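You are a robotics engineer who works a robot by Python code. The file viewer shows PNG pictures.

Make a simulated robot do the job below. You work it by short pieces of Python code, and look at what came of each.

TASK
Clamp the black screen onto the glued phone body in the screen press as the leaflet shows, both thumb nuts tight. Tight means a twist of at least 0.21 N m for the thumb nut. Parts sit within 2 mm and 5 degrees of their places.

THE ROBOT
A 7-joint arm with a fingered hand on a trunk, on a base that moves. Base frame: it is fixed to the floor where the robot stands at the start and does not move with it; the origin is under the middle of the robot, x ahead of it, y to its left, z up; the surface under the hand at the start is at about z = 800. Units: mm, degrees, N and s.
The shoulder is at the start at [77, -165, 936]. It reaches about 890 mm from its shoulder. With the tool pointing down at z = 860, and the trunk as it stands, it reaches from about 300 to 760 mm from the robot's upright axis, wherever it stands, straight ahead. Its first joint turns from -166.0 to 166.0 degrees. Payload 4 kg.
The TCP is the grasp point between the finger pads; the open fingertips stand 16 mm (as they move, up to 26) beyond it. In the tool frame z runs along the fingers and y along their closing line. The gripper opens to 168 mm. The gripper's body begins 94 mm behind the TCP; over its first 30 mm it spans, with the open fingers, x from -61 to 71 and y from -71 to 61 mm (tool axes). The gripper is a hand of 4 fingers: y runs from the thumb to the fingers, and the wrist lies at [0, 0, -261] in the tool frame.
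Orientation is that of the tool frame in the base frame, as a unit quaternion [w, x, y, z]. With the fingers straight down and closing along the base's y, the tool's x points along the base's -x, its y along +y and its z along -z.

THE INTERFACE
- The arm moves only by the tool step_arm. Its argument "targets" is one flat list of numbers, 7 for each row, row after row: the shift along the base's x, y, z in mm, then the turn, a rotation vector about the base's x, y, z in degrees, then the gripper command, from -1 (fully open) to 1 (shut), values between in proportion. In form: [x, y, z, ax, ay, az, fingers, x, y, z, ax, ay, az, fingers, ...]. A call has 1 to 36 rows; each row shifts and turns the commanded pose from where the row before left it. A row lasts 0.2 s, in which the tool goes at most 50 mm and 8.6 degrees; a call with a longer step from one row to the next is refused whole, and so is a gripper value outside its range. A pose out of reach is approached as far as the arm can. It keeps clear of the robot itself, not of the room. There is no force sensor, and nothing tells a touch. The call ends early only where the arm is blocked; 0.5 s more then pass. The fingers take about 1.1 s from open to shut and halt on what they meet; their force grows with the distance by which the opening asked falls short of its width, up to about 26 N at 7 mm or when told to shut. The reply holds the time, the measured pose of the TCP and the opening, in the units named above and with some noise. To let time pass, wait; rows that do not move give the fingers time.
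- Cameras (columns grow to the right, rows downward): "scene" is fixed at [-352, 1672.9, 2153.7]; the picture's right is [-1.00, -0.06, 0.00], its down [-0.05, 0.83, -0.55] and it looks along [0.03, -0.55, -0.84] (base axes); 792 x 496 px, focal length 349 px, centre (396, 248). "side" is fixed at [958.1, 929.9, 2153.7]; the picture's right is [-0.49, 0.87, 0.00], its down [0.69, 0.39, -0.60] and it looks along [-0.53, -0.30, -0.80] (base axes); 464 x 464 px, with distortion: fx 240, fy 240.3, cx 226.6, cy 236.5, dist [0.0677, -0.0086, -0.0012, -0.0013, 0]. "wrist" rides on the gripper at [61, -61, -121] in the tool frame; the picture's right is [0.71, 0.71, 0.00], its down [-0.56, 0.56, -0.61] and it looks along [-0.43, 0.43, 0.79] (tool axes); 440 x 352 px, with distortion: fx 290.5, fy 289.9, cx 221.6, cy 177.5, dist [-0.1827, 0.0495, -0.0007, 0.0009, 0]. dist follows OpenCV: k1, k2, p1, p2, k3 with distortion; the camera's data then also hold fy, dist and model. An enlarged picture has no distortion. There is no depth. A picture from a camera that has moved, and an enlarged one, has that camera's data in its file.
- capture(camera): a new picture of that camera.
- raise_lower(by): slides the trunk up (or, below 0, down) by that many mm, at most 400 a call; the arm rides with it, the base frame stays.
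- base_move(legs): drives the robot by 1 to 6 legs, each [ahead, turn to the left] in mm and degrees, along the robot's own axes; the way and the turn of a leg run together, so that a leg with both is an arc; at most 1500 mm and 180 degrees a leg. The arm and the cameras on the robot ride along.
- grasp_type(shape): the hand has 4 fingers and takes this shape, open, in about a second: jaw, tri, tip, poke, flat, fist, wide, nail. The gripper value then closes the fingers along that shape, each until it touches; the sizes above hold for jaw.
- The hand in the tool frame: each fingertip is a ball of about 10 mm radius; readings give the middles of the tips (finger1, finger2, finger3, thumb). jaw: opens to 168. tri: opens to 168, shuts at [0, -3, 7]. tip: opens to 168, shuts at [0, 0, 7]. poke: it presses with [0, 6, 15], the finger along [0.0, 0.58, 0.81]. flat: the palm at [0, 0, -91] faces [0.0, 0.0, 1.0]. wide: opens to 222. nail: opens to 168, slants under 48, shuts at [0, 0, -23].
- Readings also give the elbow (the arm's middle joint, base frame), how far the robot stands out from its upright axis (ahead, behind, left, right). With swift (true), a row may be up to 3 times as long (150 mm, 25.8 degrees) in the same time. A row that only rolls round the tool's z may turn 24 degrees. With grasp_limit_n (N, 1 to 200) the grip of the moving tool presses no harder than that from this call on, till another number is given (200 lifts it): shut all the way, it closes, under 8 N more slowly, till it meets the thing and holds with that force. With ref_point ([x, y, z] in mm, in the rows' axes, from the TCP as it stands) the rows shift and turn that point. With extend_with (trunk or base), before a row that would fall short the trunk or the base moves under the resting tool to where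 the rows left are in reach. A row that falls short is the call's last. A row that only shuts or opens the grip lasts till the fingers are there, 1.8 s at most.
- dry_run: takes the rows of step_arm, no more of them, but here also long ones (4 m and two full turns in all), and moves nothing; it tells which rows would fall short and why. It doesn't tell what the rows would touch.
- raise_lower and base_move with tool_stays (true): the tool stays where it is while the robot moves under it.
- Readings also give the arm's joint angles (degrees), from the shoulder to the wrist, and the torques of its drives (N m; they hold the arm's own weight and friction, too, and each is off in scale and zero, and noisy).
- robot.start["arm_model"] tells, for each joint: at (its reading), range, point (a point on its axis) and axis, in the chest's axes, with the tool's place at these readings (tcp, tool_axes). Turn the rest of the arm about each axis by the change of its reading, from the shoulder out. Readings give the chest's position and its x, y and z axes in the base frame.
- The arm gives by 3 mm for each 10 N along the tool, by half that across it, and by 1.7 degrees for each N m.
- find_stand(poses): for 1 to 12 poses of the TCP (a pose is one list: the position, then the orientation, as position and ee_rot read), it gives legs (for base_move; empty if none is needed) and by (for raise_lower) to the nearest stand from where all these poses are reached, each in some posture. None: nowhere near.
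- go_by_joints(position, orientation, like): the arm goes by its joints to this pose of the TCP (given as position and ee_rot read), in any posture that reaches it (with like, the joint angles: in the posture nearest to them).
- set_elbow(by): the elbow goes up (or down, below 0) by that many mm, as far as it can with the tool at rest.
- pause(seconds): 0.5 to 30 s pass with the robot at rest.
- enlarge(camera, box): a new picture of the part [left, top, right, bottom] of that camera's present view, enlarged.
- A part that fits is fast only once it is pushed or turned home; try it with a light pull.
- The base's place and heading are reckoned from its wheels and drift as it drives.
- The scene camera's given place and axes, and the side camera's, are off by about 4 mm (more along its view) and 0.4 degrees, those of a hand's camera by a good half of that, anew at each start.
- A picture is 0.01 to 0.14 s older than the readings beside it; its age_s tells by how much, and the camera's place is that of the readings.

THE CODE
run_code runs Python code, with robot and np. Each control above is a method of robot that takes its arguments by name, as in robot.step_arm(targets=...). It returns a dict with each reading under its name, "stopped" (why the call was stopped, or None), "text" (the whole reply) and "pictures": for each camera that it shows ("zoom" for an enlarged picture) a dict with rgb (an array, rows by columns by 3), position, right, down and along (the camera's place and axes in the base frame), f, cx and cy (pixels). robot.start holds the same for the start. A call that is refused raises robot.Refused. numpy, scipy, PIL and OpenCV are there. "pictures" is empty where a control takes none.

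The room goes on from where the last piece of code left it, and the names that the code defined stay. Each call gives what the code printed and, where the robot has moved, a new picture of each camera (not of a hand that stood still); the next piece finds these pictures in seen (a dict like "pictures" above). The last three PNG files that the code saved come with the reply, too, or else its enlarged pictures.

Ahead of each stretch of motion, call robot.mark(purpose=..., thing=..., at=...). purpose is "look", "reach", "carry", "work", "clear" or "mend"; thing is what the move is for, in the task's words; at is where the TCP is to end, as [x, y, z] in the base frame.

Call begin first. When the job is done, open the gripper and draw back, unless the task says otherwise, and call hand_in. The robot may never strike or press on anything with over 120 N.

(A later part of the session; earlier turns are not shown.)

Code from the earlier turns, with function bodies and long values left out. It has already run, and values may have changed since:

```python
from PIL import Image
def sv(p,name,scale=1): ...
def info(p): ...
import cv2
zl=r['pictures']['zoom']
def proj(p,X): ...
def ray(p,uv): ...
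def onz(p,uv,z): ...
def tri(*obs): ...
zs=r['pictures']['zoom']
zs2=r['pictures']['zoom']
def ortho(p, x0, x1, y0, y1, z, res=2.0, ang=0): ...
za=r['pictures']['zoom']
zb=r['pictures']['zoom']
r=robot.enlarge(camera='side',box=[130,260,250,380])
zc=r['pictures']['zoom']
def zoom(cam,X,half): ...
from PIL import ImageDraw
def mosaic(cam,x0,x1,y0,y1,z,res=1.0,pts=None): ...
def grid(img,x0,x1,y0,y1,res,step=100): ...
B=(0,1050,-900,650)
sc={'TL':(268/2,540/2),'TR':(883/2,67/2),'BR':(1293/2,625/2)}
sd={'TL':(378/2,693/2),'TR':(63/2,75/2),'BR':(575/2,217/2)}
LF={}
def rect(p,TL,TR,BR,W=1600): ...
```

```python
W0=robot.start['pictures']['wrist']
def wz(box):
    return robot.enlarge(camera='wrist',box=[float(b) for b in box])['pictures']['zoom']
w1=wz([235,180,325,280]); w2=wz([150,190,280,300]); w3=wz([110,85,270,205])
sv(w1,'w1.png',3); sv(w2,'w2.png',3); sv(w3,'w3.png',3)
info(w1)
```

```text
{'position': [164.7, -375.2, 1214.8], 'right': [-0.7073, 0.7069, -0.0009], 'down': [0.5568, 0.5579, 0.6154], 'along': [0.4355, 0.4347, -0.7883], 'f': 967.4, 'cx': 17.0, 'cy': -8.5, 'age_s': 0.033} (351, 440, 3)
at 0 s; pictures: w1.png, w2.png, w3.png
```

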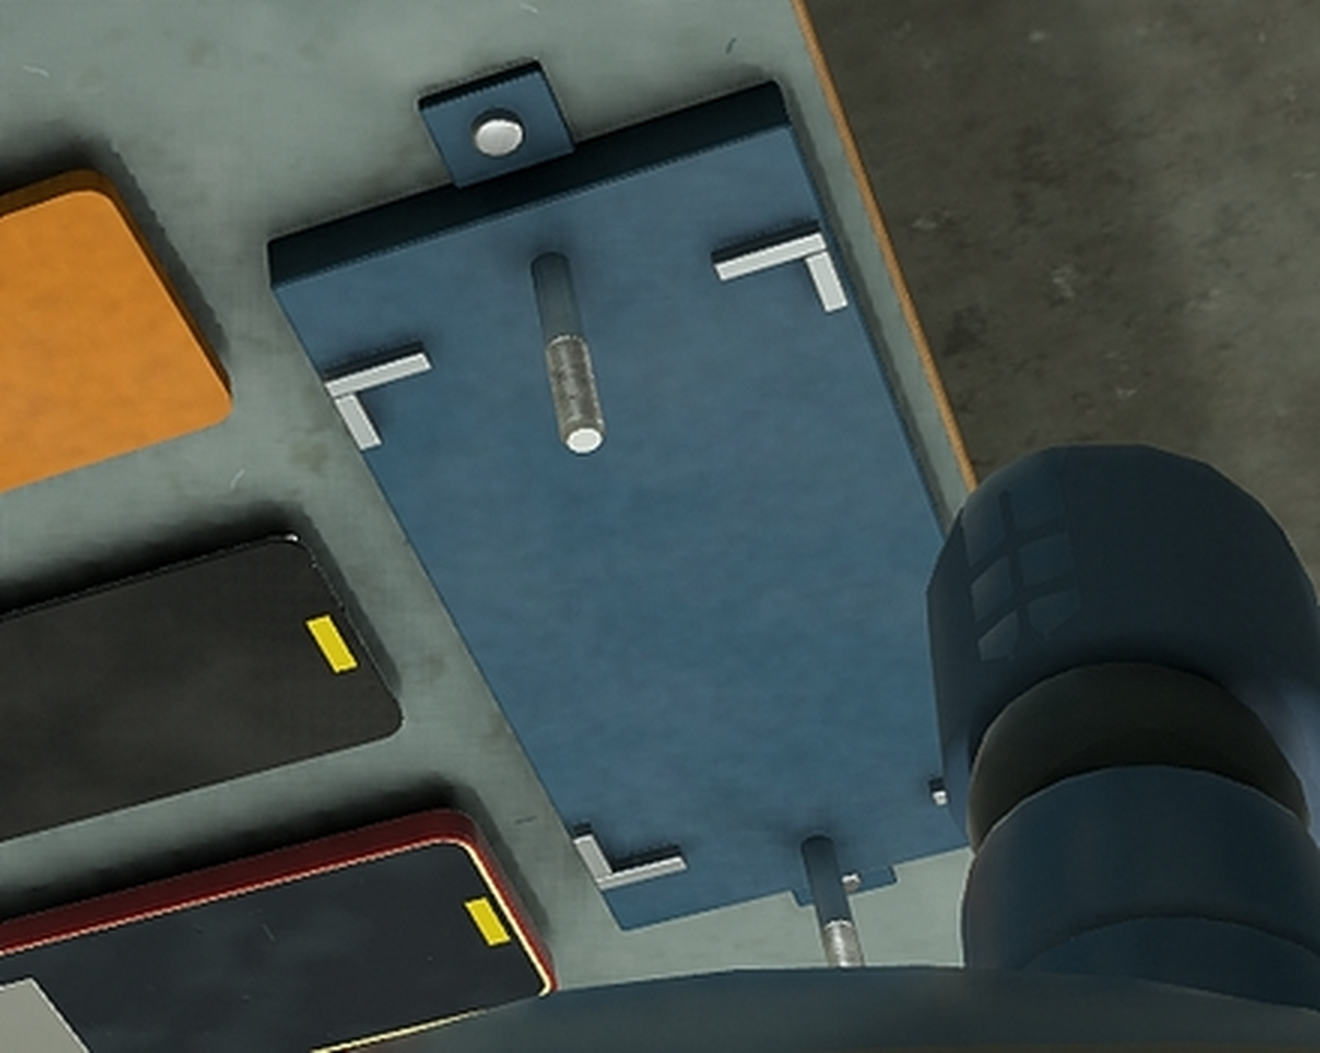

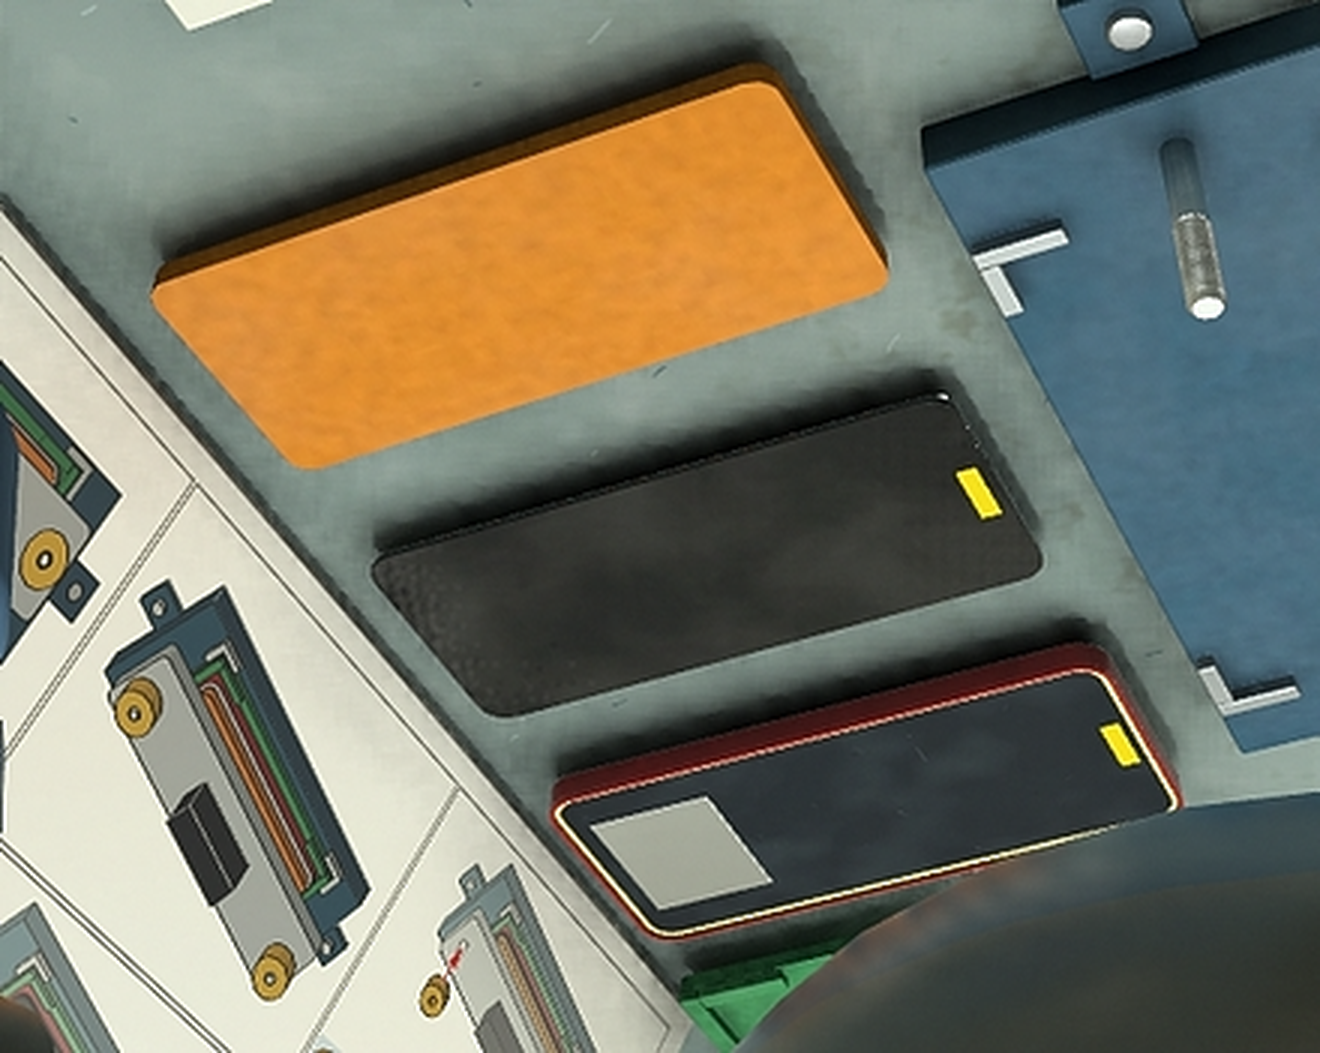

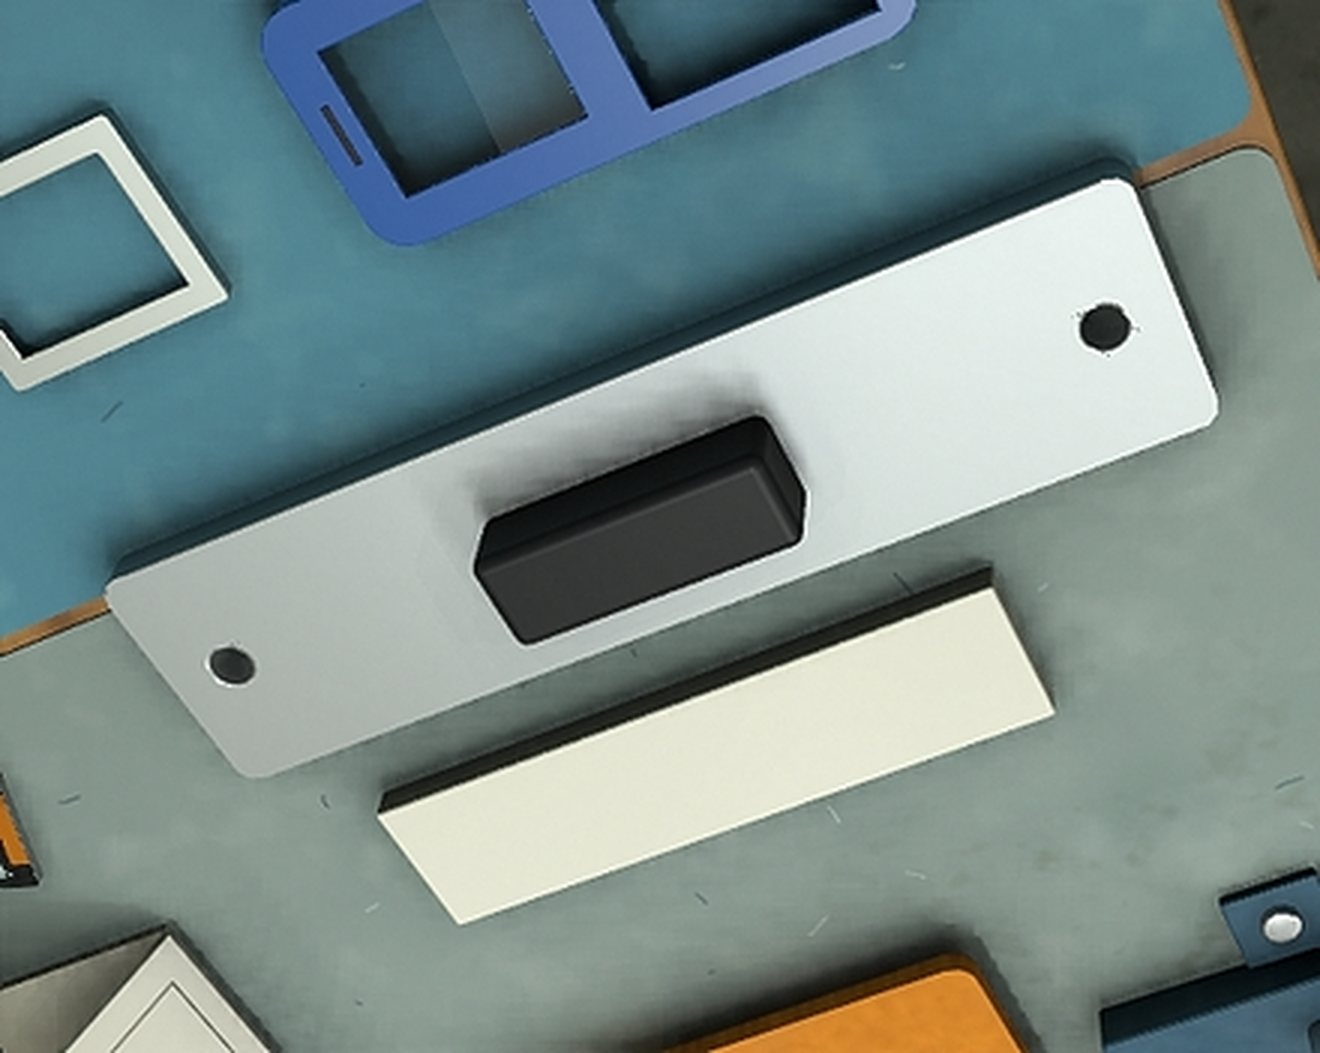

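```python
s1=zoom('side',[450,0,810],38.6); c1=zoom('scene',[450,-60,810],41.3); s2=zoom('side',[420,-190,810],38.6)
sv(s1,'s1.png',3); sv(s2,'s2.png',3); sv(c1,'c1.png',2)
```

```text
at 0 s; pictures: s1.png, s2.png, c1.png
```

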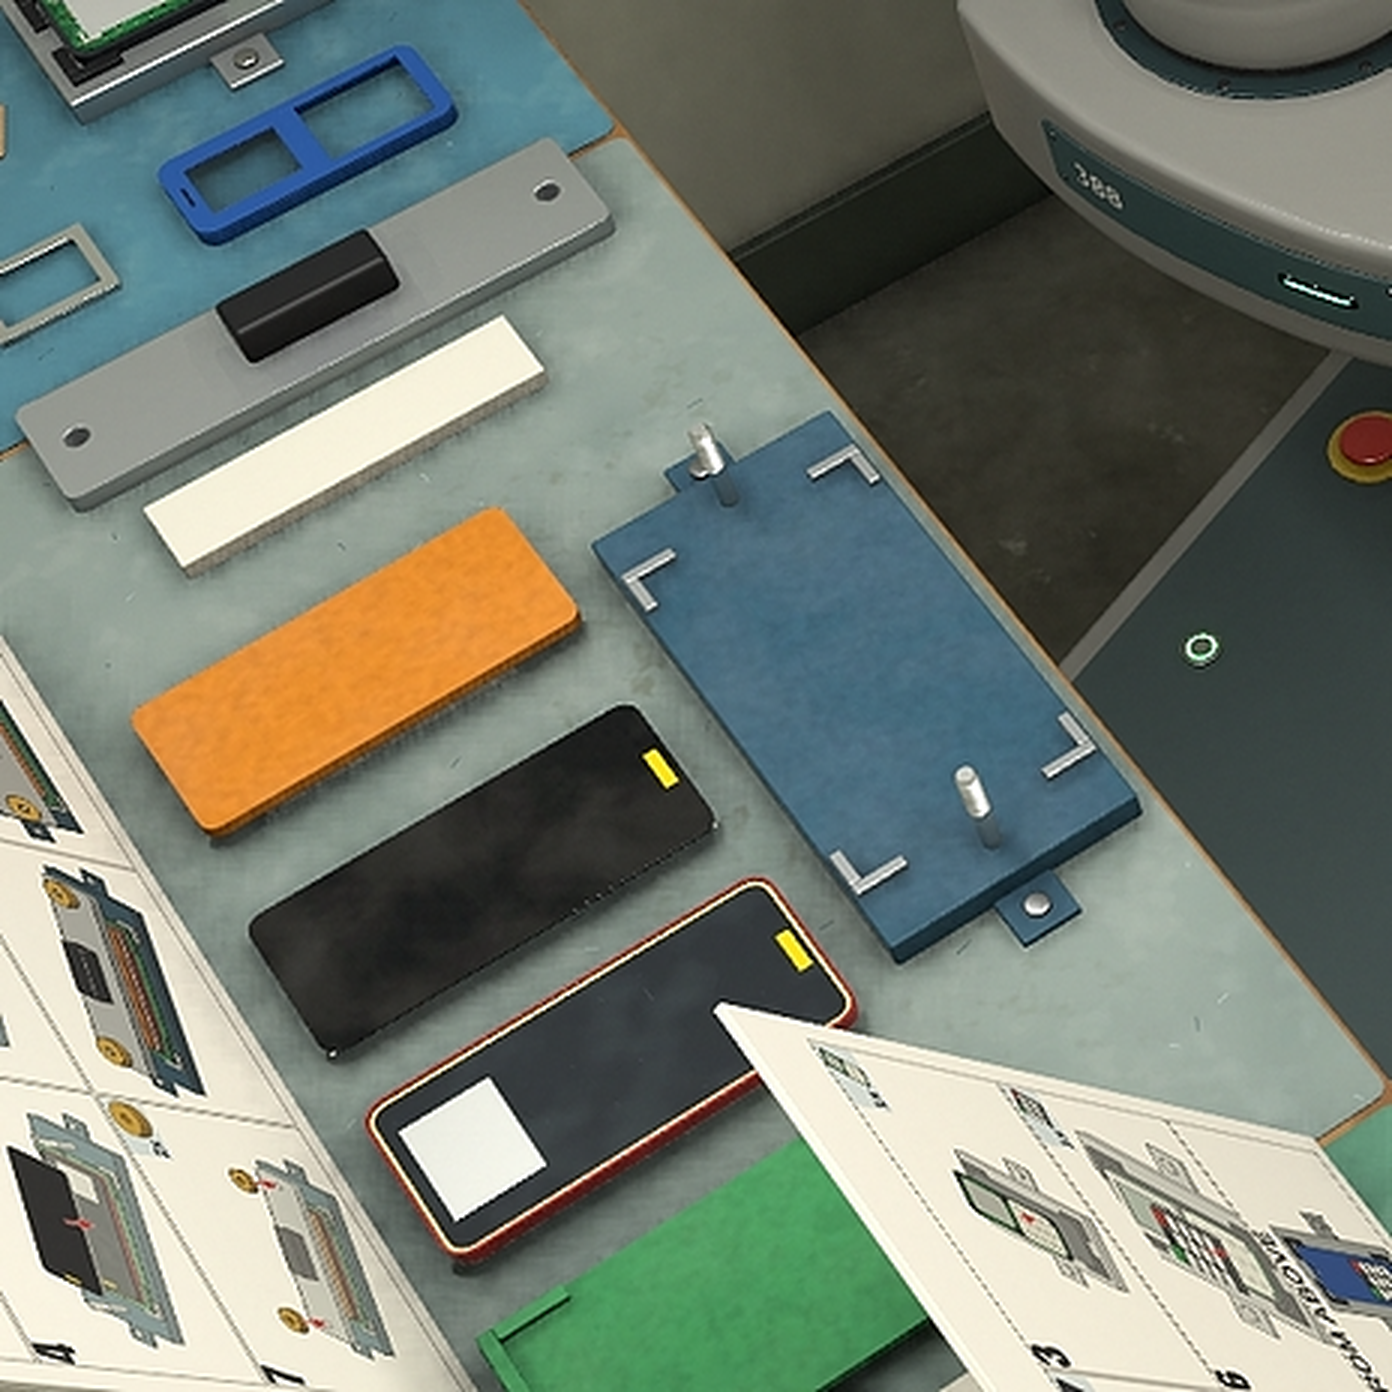

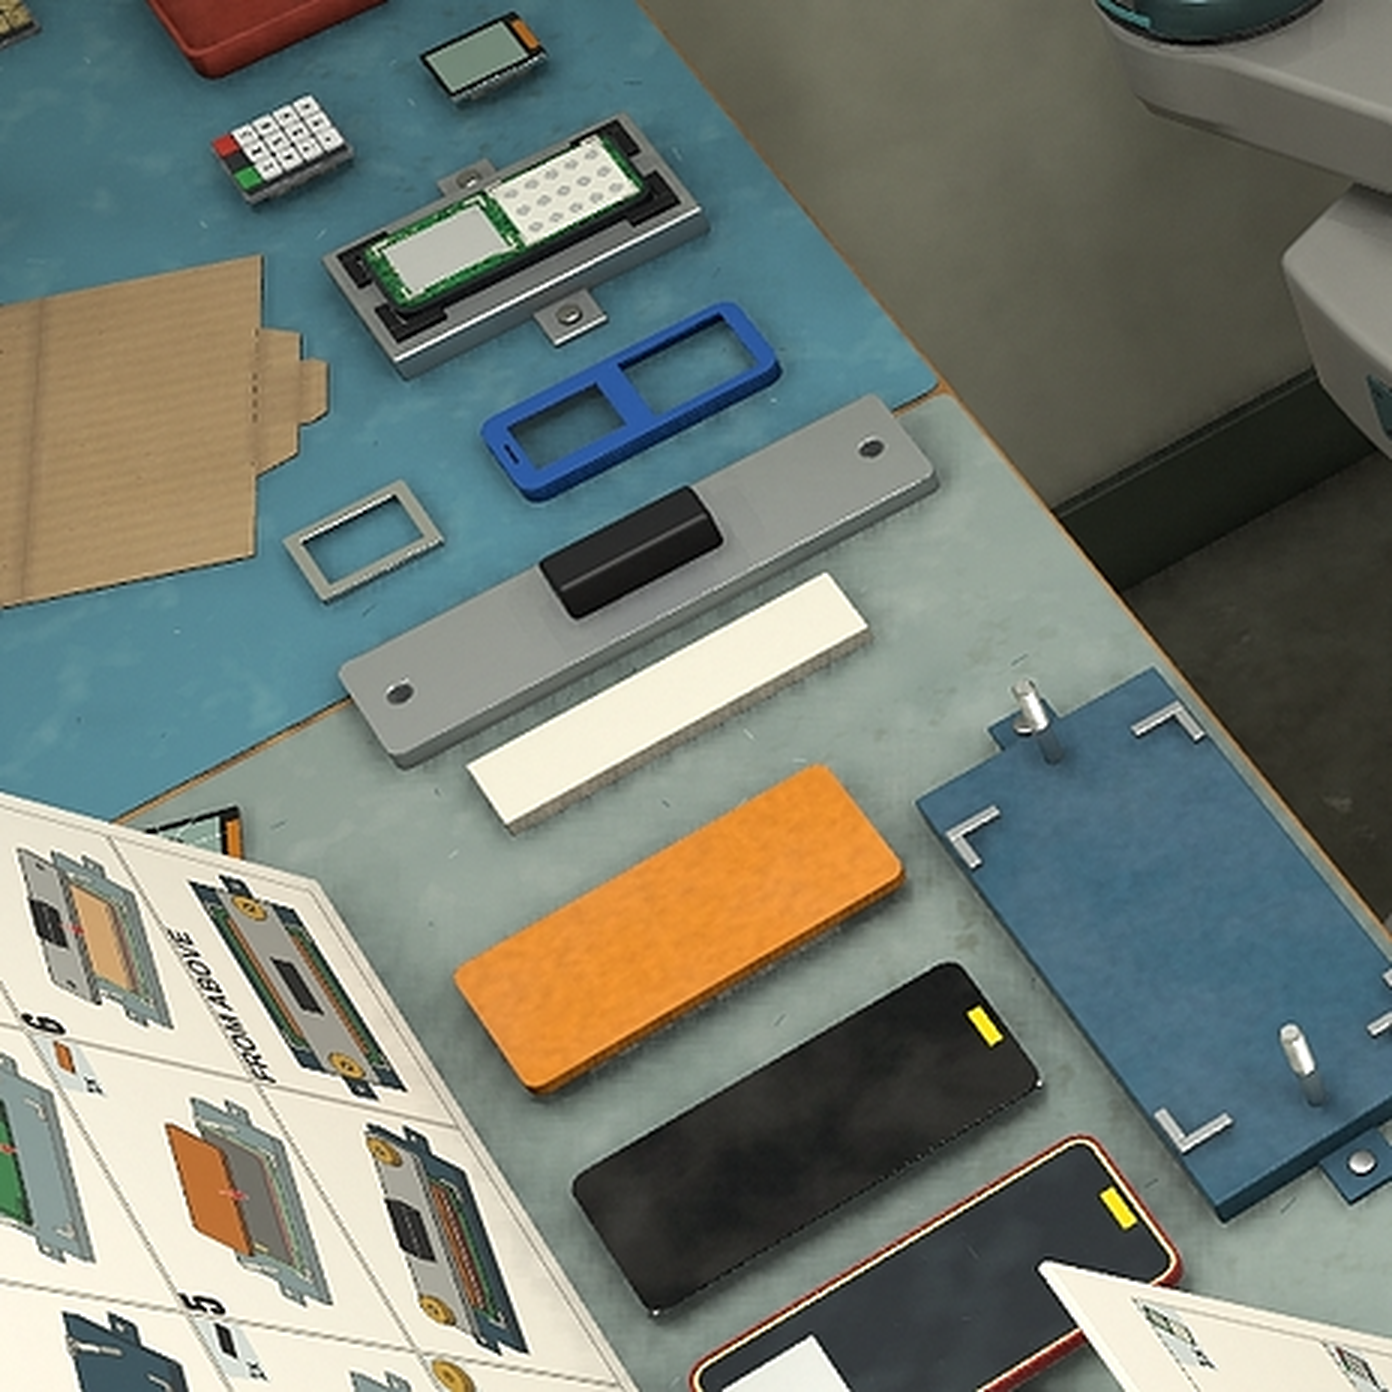

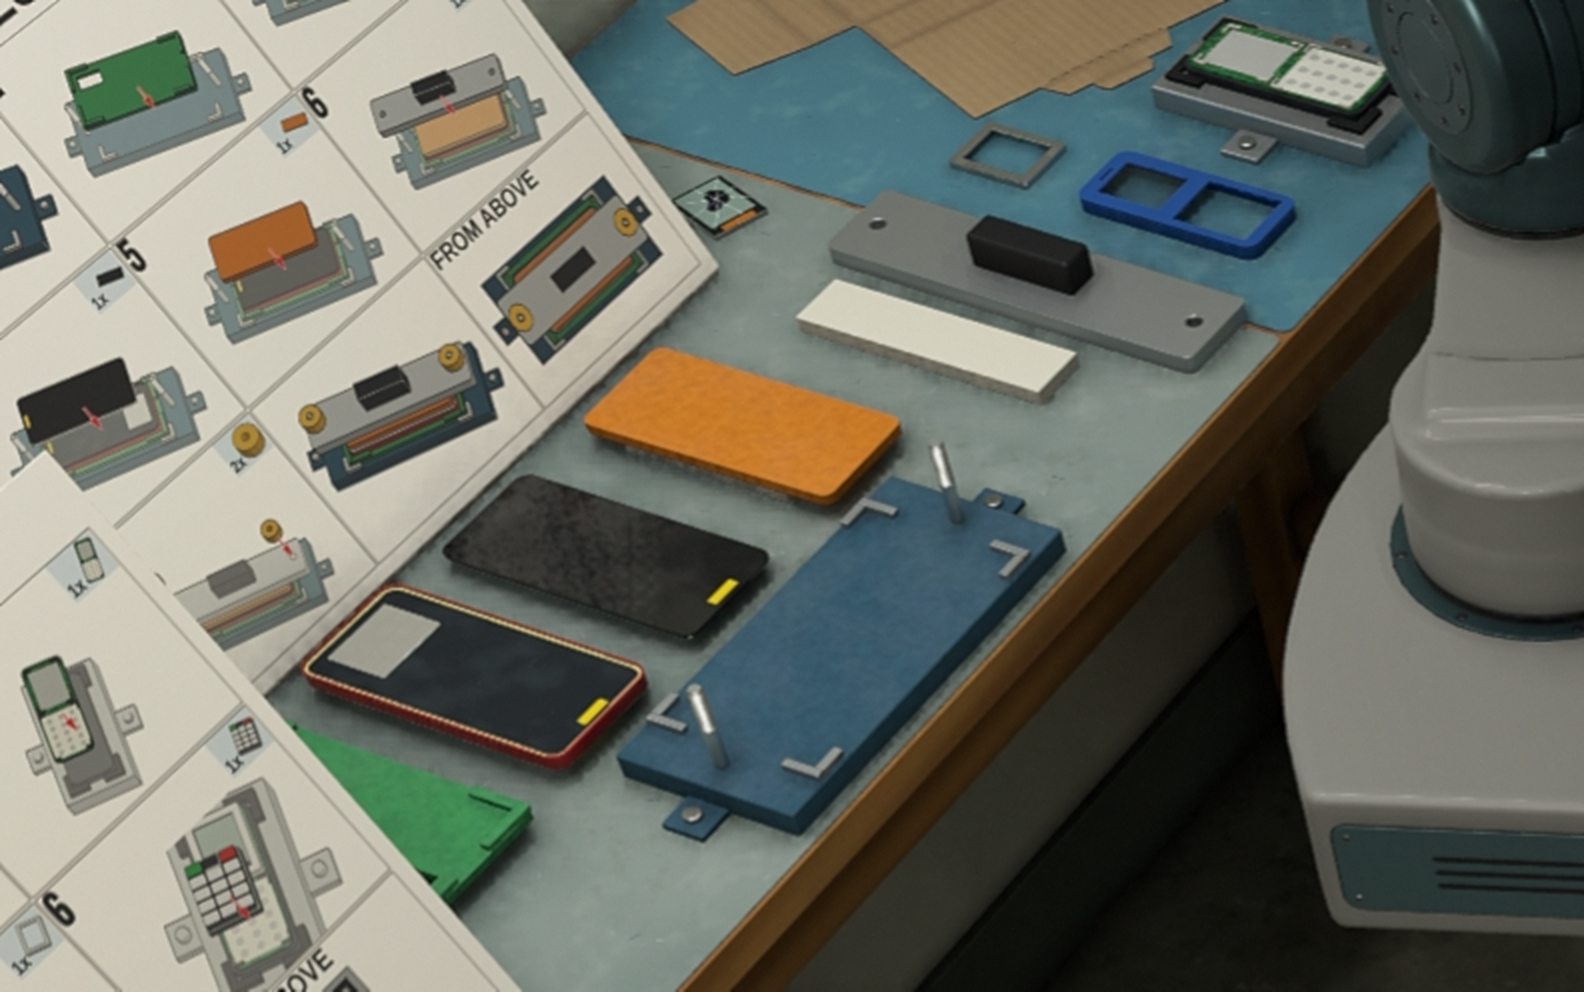

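```python
for i in range(4):
    r=robot.capture(camera='wrist'); p=r['pictures']['wrist']
    print({k:r[k] for k in r if k not in('pictures','text')}); print(p['position'],p['along'],p['right'])
print(r['text'])
hs=zoom('side',[225,-315,1120],38.6); hc=zoom('scene',[225,-315,1120],41.3)
def mark(p,pts,name,scale=2,r=10,col=(255,0,0)):
    im=Image.fromarray(p['rgb']); im=im.resize((im.width*scale,im.height*scale),Image.LANCZOS); d=ImageDraw.Draw(im)
    for X in pts:
        u,v=proj(p,X)[0]*scale; rr=r*p['f']*scale/((np.array(X)-p['position'])@np.array(p['along']))
        d.ellipse([u-rr,v-rr,u+rr,v+rr],outline=col)
    im.save(name)
T0=np.array(robot.start['position']); R0=np.diag([-1,1,-1.])
tips=[T0+R0@np.array(t) for t in robot.start['fingertips']]
mark(hs,tips,'hs.png',3); mark(hc,tips,'hc.png',2); mark(W0,tips,'hw.png',3)
```

```text
{'stopped': None, 'taken': ''}
[ 164.7 -375.2 1214.8] [ 0.4355  0.4347 -0.7883] [-0.7073  0.7069 -0.0009]
{'stopped': None, 'taken': ''}
[ 164.7 -375.2 1214.8] [ 0.4355  0.4347 -0.7883] [-0.7073  0.7069 -0.0009]
{'stopped': None, 'taken': ''}
[ 164.7 -375.2 1214.8] [ 0.4355  0.4347 -0.7883] [-0.7073  0.7069 -0.0009]
{'stopped': None, 'taken': ''}
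[ 164.7 -375.2 1214.8] [ 0.4355  0.4347 -0.7883] [-0.7073  0.7069 -0.0009]
taken
at 0 s; pictures: hs.png, hc.png, hw.png
```

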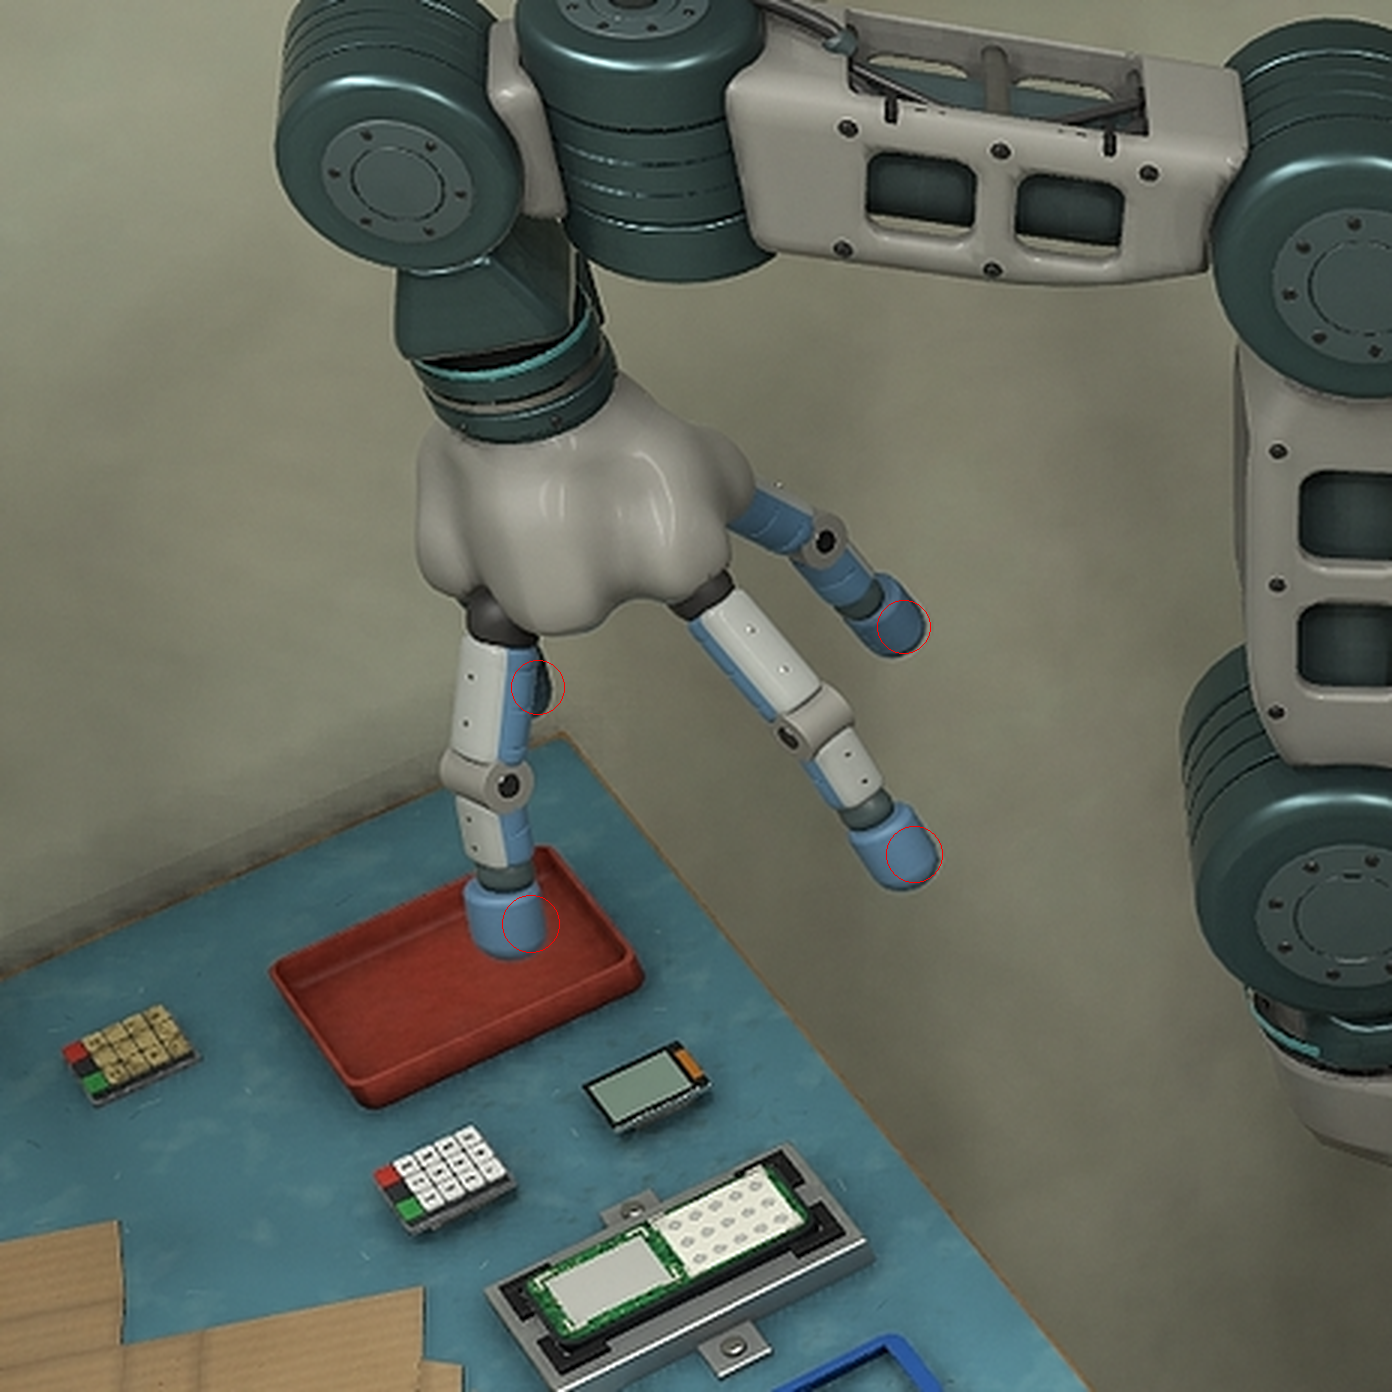

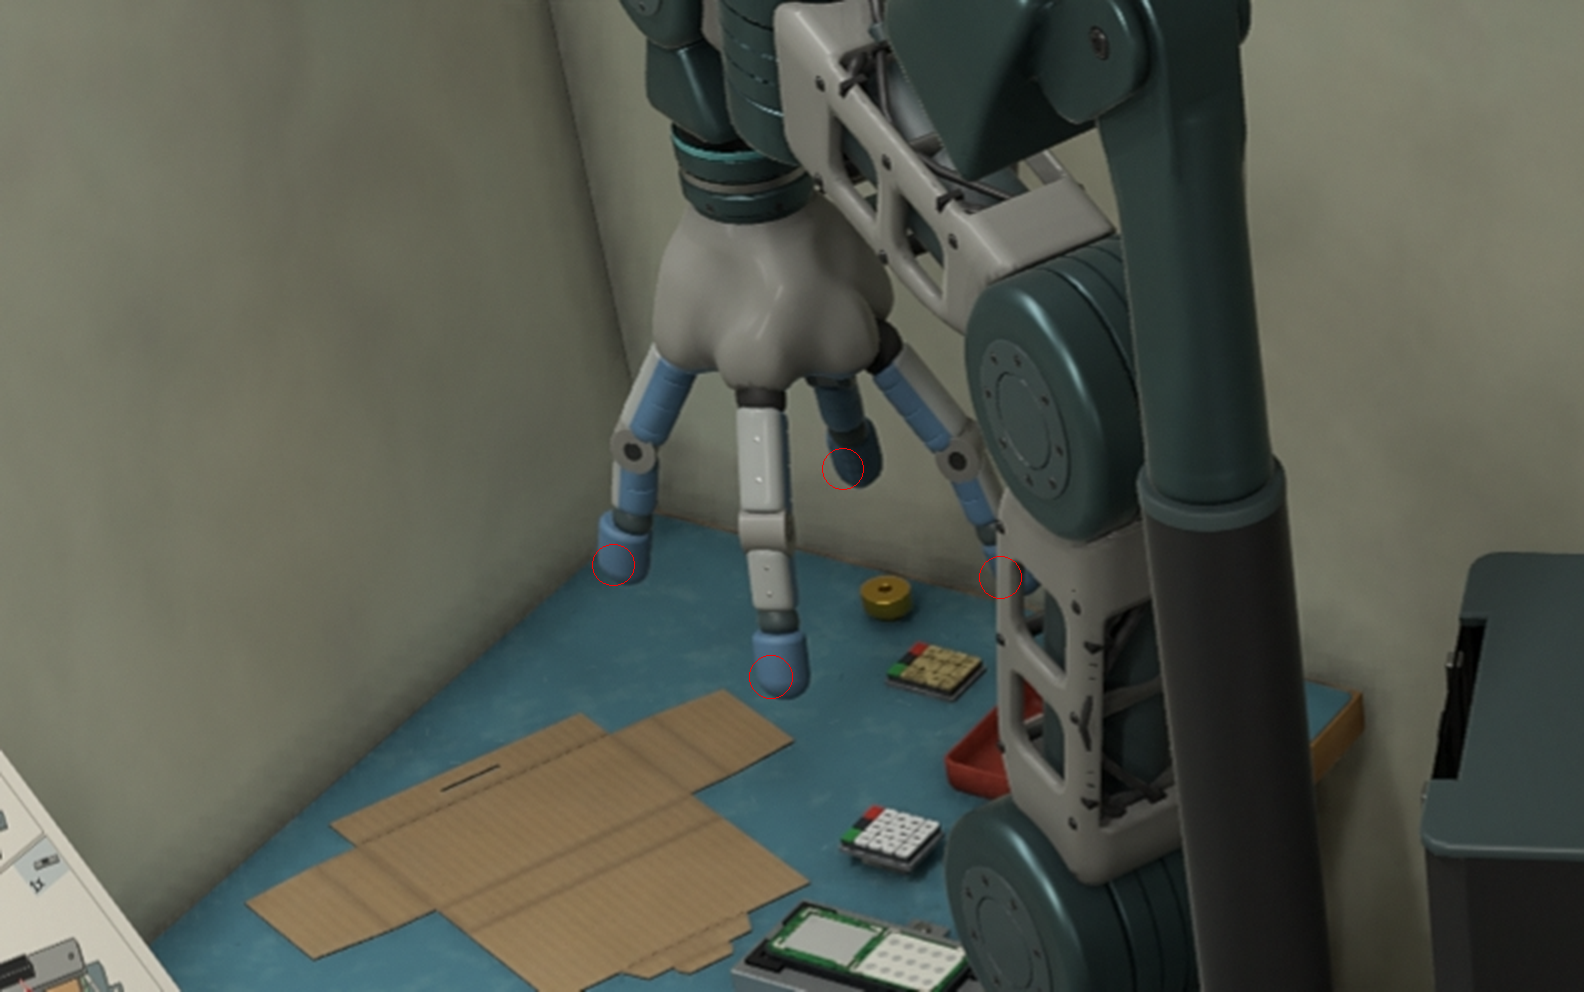

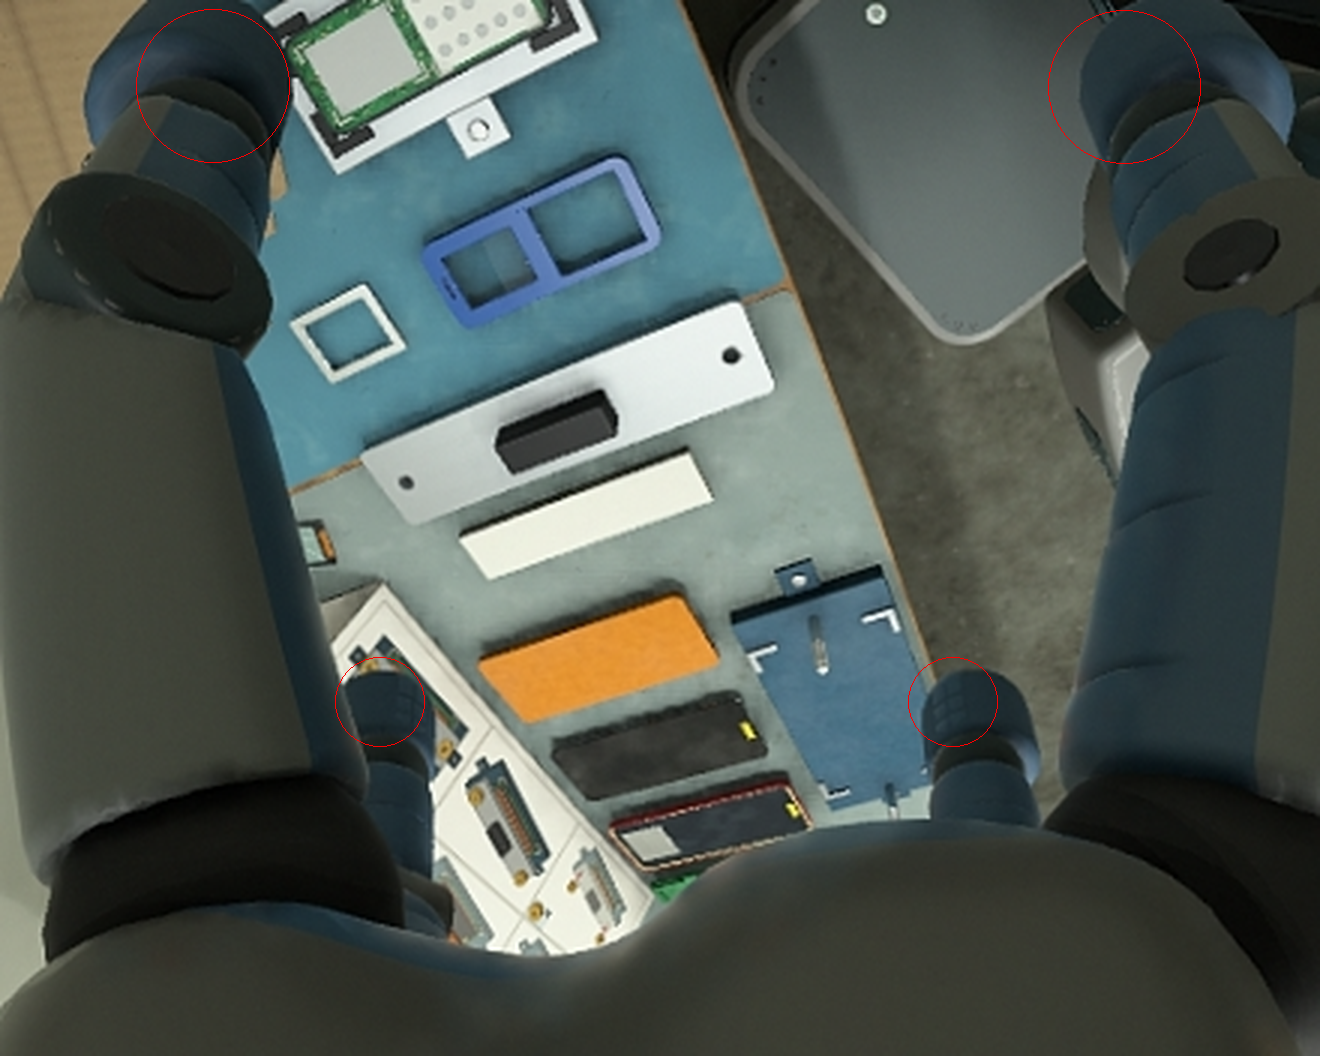

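```python
from scipy.spatial.transform import Rotation as Rot
from scipy.optimize import least_squares
def Rc(p):
    R=np.array([p['right'],p['down'],p['along']],float).T
    U,_,Vt=np.linalg.svd(R); return U@Vt
COR={'scene':np.zeros(6),'side':np.zeros(6),'wrist':np.zeros(6)}
def fix(p,cam,c=None,extra=None):
    c=COR[cam] if c is None else c
    R=Rc(p); q=dict(p); pos=np.array(p['position'])+R@c[:3]
    R=R@Rot.from_rotvec(np.radians(c[3:])).as_matrix()
    if extra is not None:
        pos=pos+extra[:3]; R=Rot.from_rotvec(np.radians(extra[3:])).as_matrix()@R
    q['position']=pos; q['right'],q['down'],q['along']=R.T
    return q
OBS=[]
def add(p,cam,s,d,shot=None,sig=None):
    for k,uv in d.items(): OBS.append((p,cam,k,np.array(uv,float)/s,shot,sig or 0.6))
add(s1,'side',3,dict(studL=(965,774),studR=(700,432),ytS=(660,768),ytB=(794,951),holeN=(546,191),holeF=(76,436),
  w1=(504,316),w2=(545,369),w3=(186,568),w4=(143,511),bRF=(592,544),bRN=(829,411),bLN=(1139,795),bLF=(894,947),scrL=(1038,903),
  sq1=(490,1077),sq2=(546,1165),sq3=(456,1221),sq4=(400,1131),kTR=(717,1004),gNR=(0,0)))
OBS.pop()
add(c1,'scene',2,dict(studL=(694,690),studR=(937,446),ytS=(722,592),ytB=(593,712),holeN=(1193,321),holeF=(877,224),
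  w1=(1077,353),w2=(1040,391),w3=(796,319),w4=(836,280),bRF=(891,477),bRN=(1061,530),bLN=(796,817),bLF=(618,758),scrL=(692,813),scrR=(994,499),
  sq1=(440,623),sq2=(387,678),sq3=(331,659),sq4=(386,604),kTR=(46,452)))
add(w1,'wrist',3,dict(studR=(584,439),ytS=(331,644),ytB=(488,922),bRF=(273,289),bRN=(788,124),bLF=(623,930),scrR=(498,134),bRFb=(268,243),bRNb=(776,80),sq1=(31,979)),shot=0)
add(w2,'wrist',3,dict(sq1=(709,796),sq2=(771,881),sq3=(657,909),sq4=(592,824),ytS=(979,493),ytB=(1120,745)),shot=0)
add(w3,'wrist',3,dict(holeN=(1105,327),holeF=(232,666),w1=(993,587),w2=(1055,711),w3=(461,924),w4=(377,814)),shot=0)
add(hs,'side',3,dict(tF2=(906,852),tF3=(507,925),tF1=(893,625)),sig=1.5)
add(hc,'scene',2,dict(tF2=(781,671),tF3=(624,558),tT=(855,463)),sig=1.5)
KNOWN={'tF1':T0+R0@[96,0,7],'tF2':T0+R0@[0,96,7],'tF3':T0+R0@[-96,0,7],'tT':T0+R0@[0,-96,7]}
PTS={}
def BA(verbose=True,cons=None):
    global PTS,SH
    names=sorted({o[2] for o in OBS if o[2] not in KNOWN and sum(1 for q in {(x[1],x[4]) for x in OBS if x[2]==o[2]})>=2})
    shots=sorted({o[4] for o in OBS if o[4] is not None})
    X0=[PTS[n] if n in PTS else tri(*[(fix(o[0],o[1]),o[3]) for o in OBS if o[2]==n])[0] for n in names]
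    x0=np.r_[COR['scene'],COR['side'],COR['wrist'],np.zeros(6*len(shots)),np.ravel(X0)]
    ob=[o for o in OBS if o[2] in names or o[2] in KNOWN]
    groups={}
    for o in ob: groups.setdefault(id(o[0]),[]).append(o)
    def un(x):
        C={'scene':x[:6],'side':x[6:12],'wrist':x[12:18]}
        S={s:x[18+6*i:24+6*i] for i,s in enumerate(shots)}
        P=dict(zip(names,x[18+6*len(shots):].reshape(-1,3))); P.update(KNOWN); return C,S,P
    def f(x):
        C,S,P=un(x); r=[]
        for g in groups.values():
            o=g[0]; q=fix(o[0],o[1],C[o[1]],S.get(o[4]))
            r.append(((proj(q,[P[k[2]] for k in g])-np.array([k[3] for k in g]))/np.array([k[5] for k in g])[:,None]).ravel())
        r+= [C['scene']/[3,3,6,.3,.3,.3],C['side']/[3,3,6,.3,.3,.3],C['wrist']/[1.5,1.5,3,.2,.2,.2]]
        r+= [S[s]/[.3,.3,.3,.05,.05,.05] for s in shots]
        if cons: r.append(cons(P))
        return np.concatenate(r)
    s=least_squares(f,x0,loss='soft_l1',f_scale=2)
    C,SH,P=un(s.x); COR.update(C); PTS=P
    if verbose:
        print('rms',np.sqrt(np.mean(s.fun**2)))
        for k in C: print(k,C[k].round(2))
        for k in SH: print('shot',k,SH[k].round(2))
        i=0
        for g in groups.values():
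            for o in g:
                e=s.fun[i:i+2]; i+=2
                if np.linalg.norm(e)>2.5: print('  res',o[1],o[4],o[2],e.round(1))
def cons0(P):
    z=[P[k][2] for k in('bRF','bRN','bLN','bLF')]; w=[P[k][2] for k in('w1','w2','w3','w4')]
    return np.r_[(np.array(z)-np.mean(z))/.1,(np.array(w)-np.mean(w))/.1,(P['studL'][2]-P['studR'][2])/.1,(P['holeN'][2]-P['holeF'][2])/.1,(P['scrL'][2]-P['scrR'][2])/.1]
BA(cons=cons0)
for k,v in PTS.items(): print(k,np.round(v,1))
print(np.linalg.norm(PTS['studL']-PTS['studR']),np.linalg.norm(PTS['holeN']-PTS['holeF']))
```

```text
rms 0.49910648801694124
scene [ 0.68 -0.16 -2.19 -0.14 -0.27  0.11]
side [0.09 1.66 1.02 0.07 0.17 0.04]
wrist [-1.12 -1.34  3.42  0.05 -0.08 -0.  ]
shot 0 [ 0.02 -0.04 -0.05 -0.   -0.   -0.  ]
bLF [493.6 141.  810.9]
bLN [398.9 177.3 810.9]
bRF [411.2 -72.  811. ]
bRN [317.  -36.3 810.9]
holeF [ 468.6 -283.8  808.2]
holeN [ 284.3 -210.8  808.2]
kTR [ 620.2  257.7 1062.7]
scrL [451.7 170.6 804.6]
scrR [359.  -66.8 804.6]
sq1 [603.6  54.  813.6]
sq2 [619.4  94.1 813.2]
sq3 [650.8  81.9 813.3]
sq4 [634.6  41.5 813.5]
studL [441.8 144.1 855.7]
studR [369.6 -39.5 855.7]
w1 [ 340.9 -182.8  806.3]
w2 [ 353.4 -150.5  806.3]
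w3 [ 493.3 -203.4  806.3]
w4 [ 480.7 -237.1  806.3]
ytB [512.3 112.9 813.3]
ytS [475.1  16.8 808.7]
tF1 [ 128.7 -315.1 1085.3]
tF2 [ 224.7 -219.1 1085.3]
tF3 [ 320.7 -315.1 1085.3]
tT [ 224.7 -411.1 1085.3]
197.30693790128 198.16638688743146
at 0 s; pictures: none, as the robot has not moved
```

```python
def setframe():
    global O,U,V,ANG
    O=(PTS['studL']+PTS['studR'])/2; O[2]=0
    V=PTS['studL']-PTS['studR']; V[2]=0; V/=np.linalg.norm(V); U=np.array([V[1],-V[0],0]); ANG=np.degrees(np.arctan2(U[1],U[0]))
setframe(); print(O,ANG)
def Bw(u,v,z): return O+u*U+v*V+np.array([0,0,z])
def toB(X): X=np.array(X,float); return np.array([(X-O)@U,(X-O)@V,X[2]])
def orthoB(p,u0,u1,v0,v1,z,res=4,step=20,lines=False):
    us=u1-(np.arange(int((u1-u0)*res))+.5)/res; vs=v1-(np.arange(int((v1-v0)*res))+.5)/res
    UU,VV=np.meshgrid(us,vs,indexing='ij')
    P=O+UU.ravel()[:,None]*U+VV.ravel()[:,None]*V+[0,0,z]
    uv=proj(p,P).astype(np.float32).reshape(UU.shape+(2,))
    img=cv2.remap(p['rgb'],uv[...,0]-.5,uv[...,1]-.5,cv2.INTER_CUBIC)
    if step is None: return img
    return grid(img,u0,u1,v0,v1,res,step)
s3=zoom('side',[600,130,805],38.6)
orthoB(fix(s3,'side'),-60,300,-60,320,806,4).save('o1.png')
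orthoB(fix(c1,'scene'),-60,300,-60,320,806,4).save('o2.png')
orthoB(fix(w2,'wrist'),40,260,-140,200,811,4).save('o3.png')
for k in PTS: print(k,toB(PTS[k]).round(1))
```

```text
[405.74095301  52.30907924   0.        ] -21.459229139153575
bLF [ 49.3 114.7 810.9]
bLN [-52.  113.8 810.9]
bRF [  50.6 -113.7  811. ]
bRN [ -50.1 -114.9  810.9]
holeF [ 181.4 -289.8  808.2]
holeN [ -16.7 -289.3  808.2]
kTR [ 124.5  269.6 1062.7]
scrL [-5.000e-01  1.269e+02  8.046e+02]
scrR [   0.  -128.   804.6]
sq1 [183.6  74.  813.6]
sq2 [183.5 117.1 813.2]
sq3 [217.2 117.2 813.3]
sq4 [216.9  73.6 813.5]
studL [ -0.   98.7 855.7]
studR [ -0.  -98.7 855.7]
w1 [  25.7 -242.6  806.3]
w2 [  25.5 -207.9  806.3]
w3 [ 175.  -205.9  806.3]
w4 [ 175.7 -241.9  806.3]
ytB [ 77.1  95.4 813.3]
ytS [ 77.5  -7.7 808.7]
tF1 [-123.4 -443.3 1085.3]
tF2 [ -69.2 -318.8 1085.3]
tF3 [  55.3 -373.1 1085.3]
tT [ 1.0000e+00 -4.9750e+02  1.0853e+03]
at 0 s; pictures: o1.png, o2.png, o3.png
```

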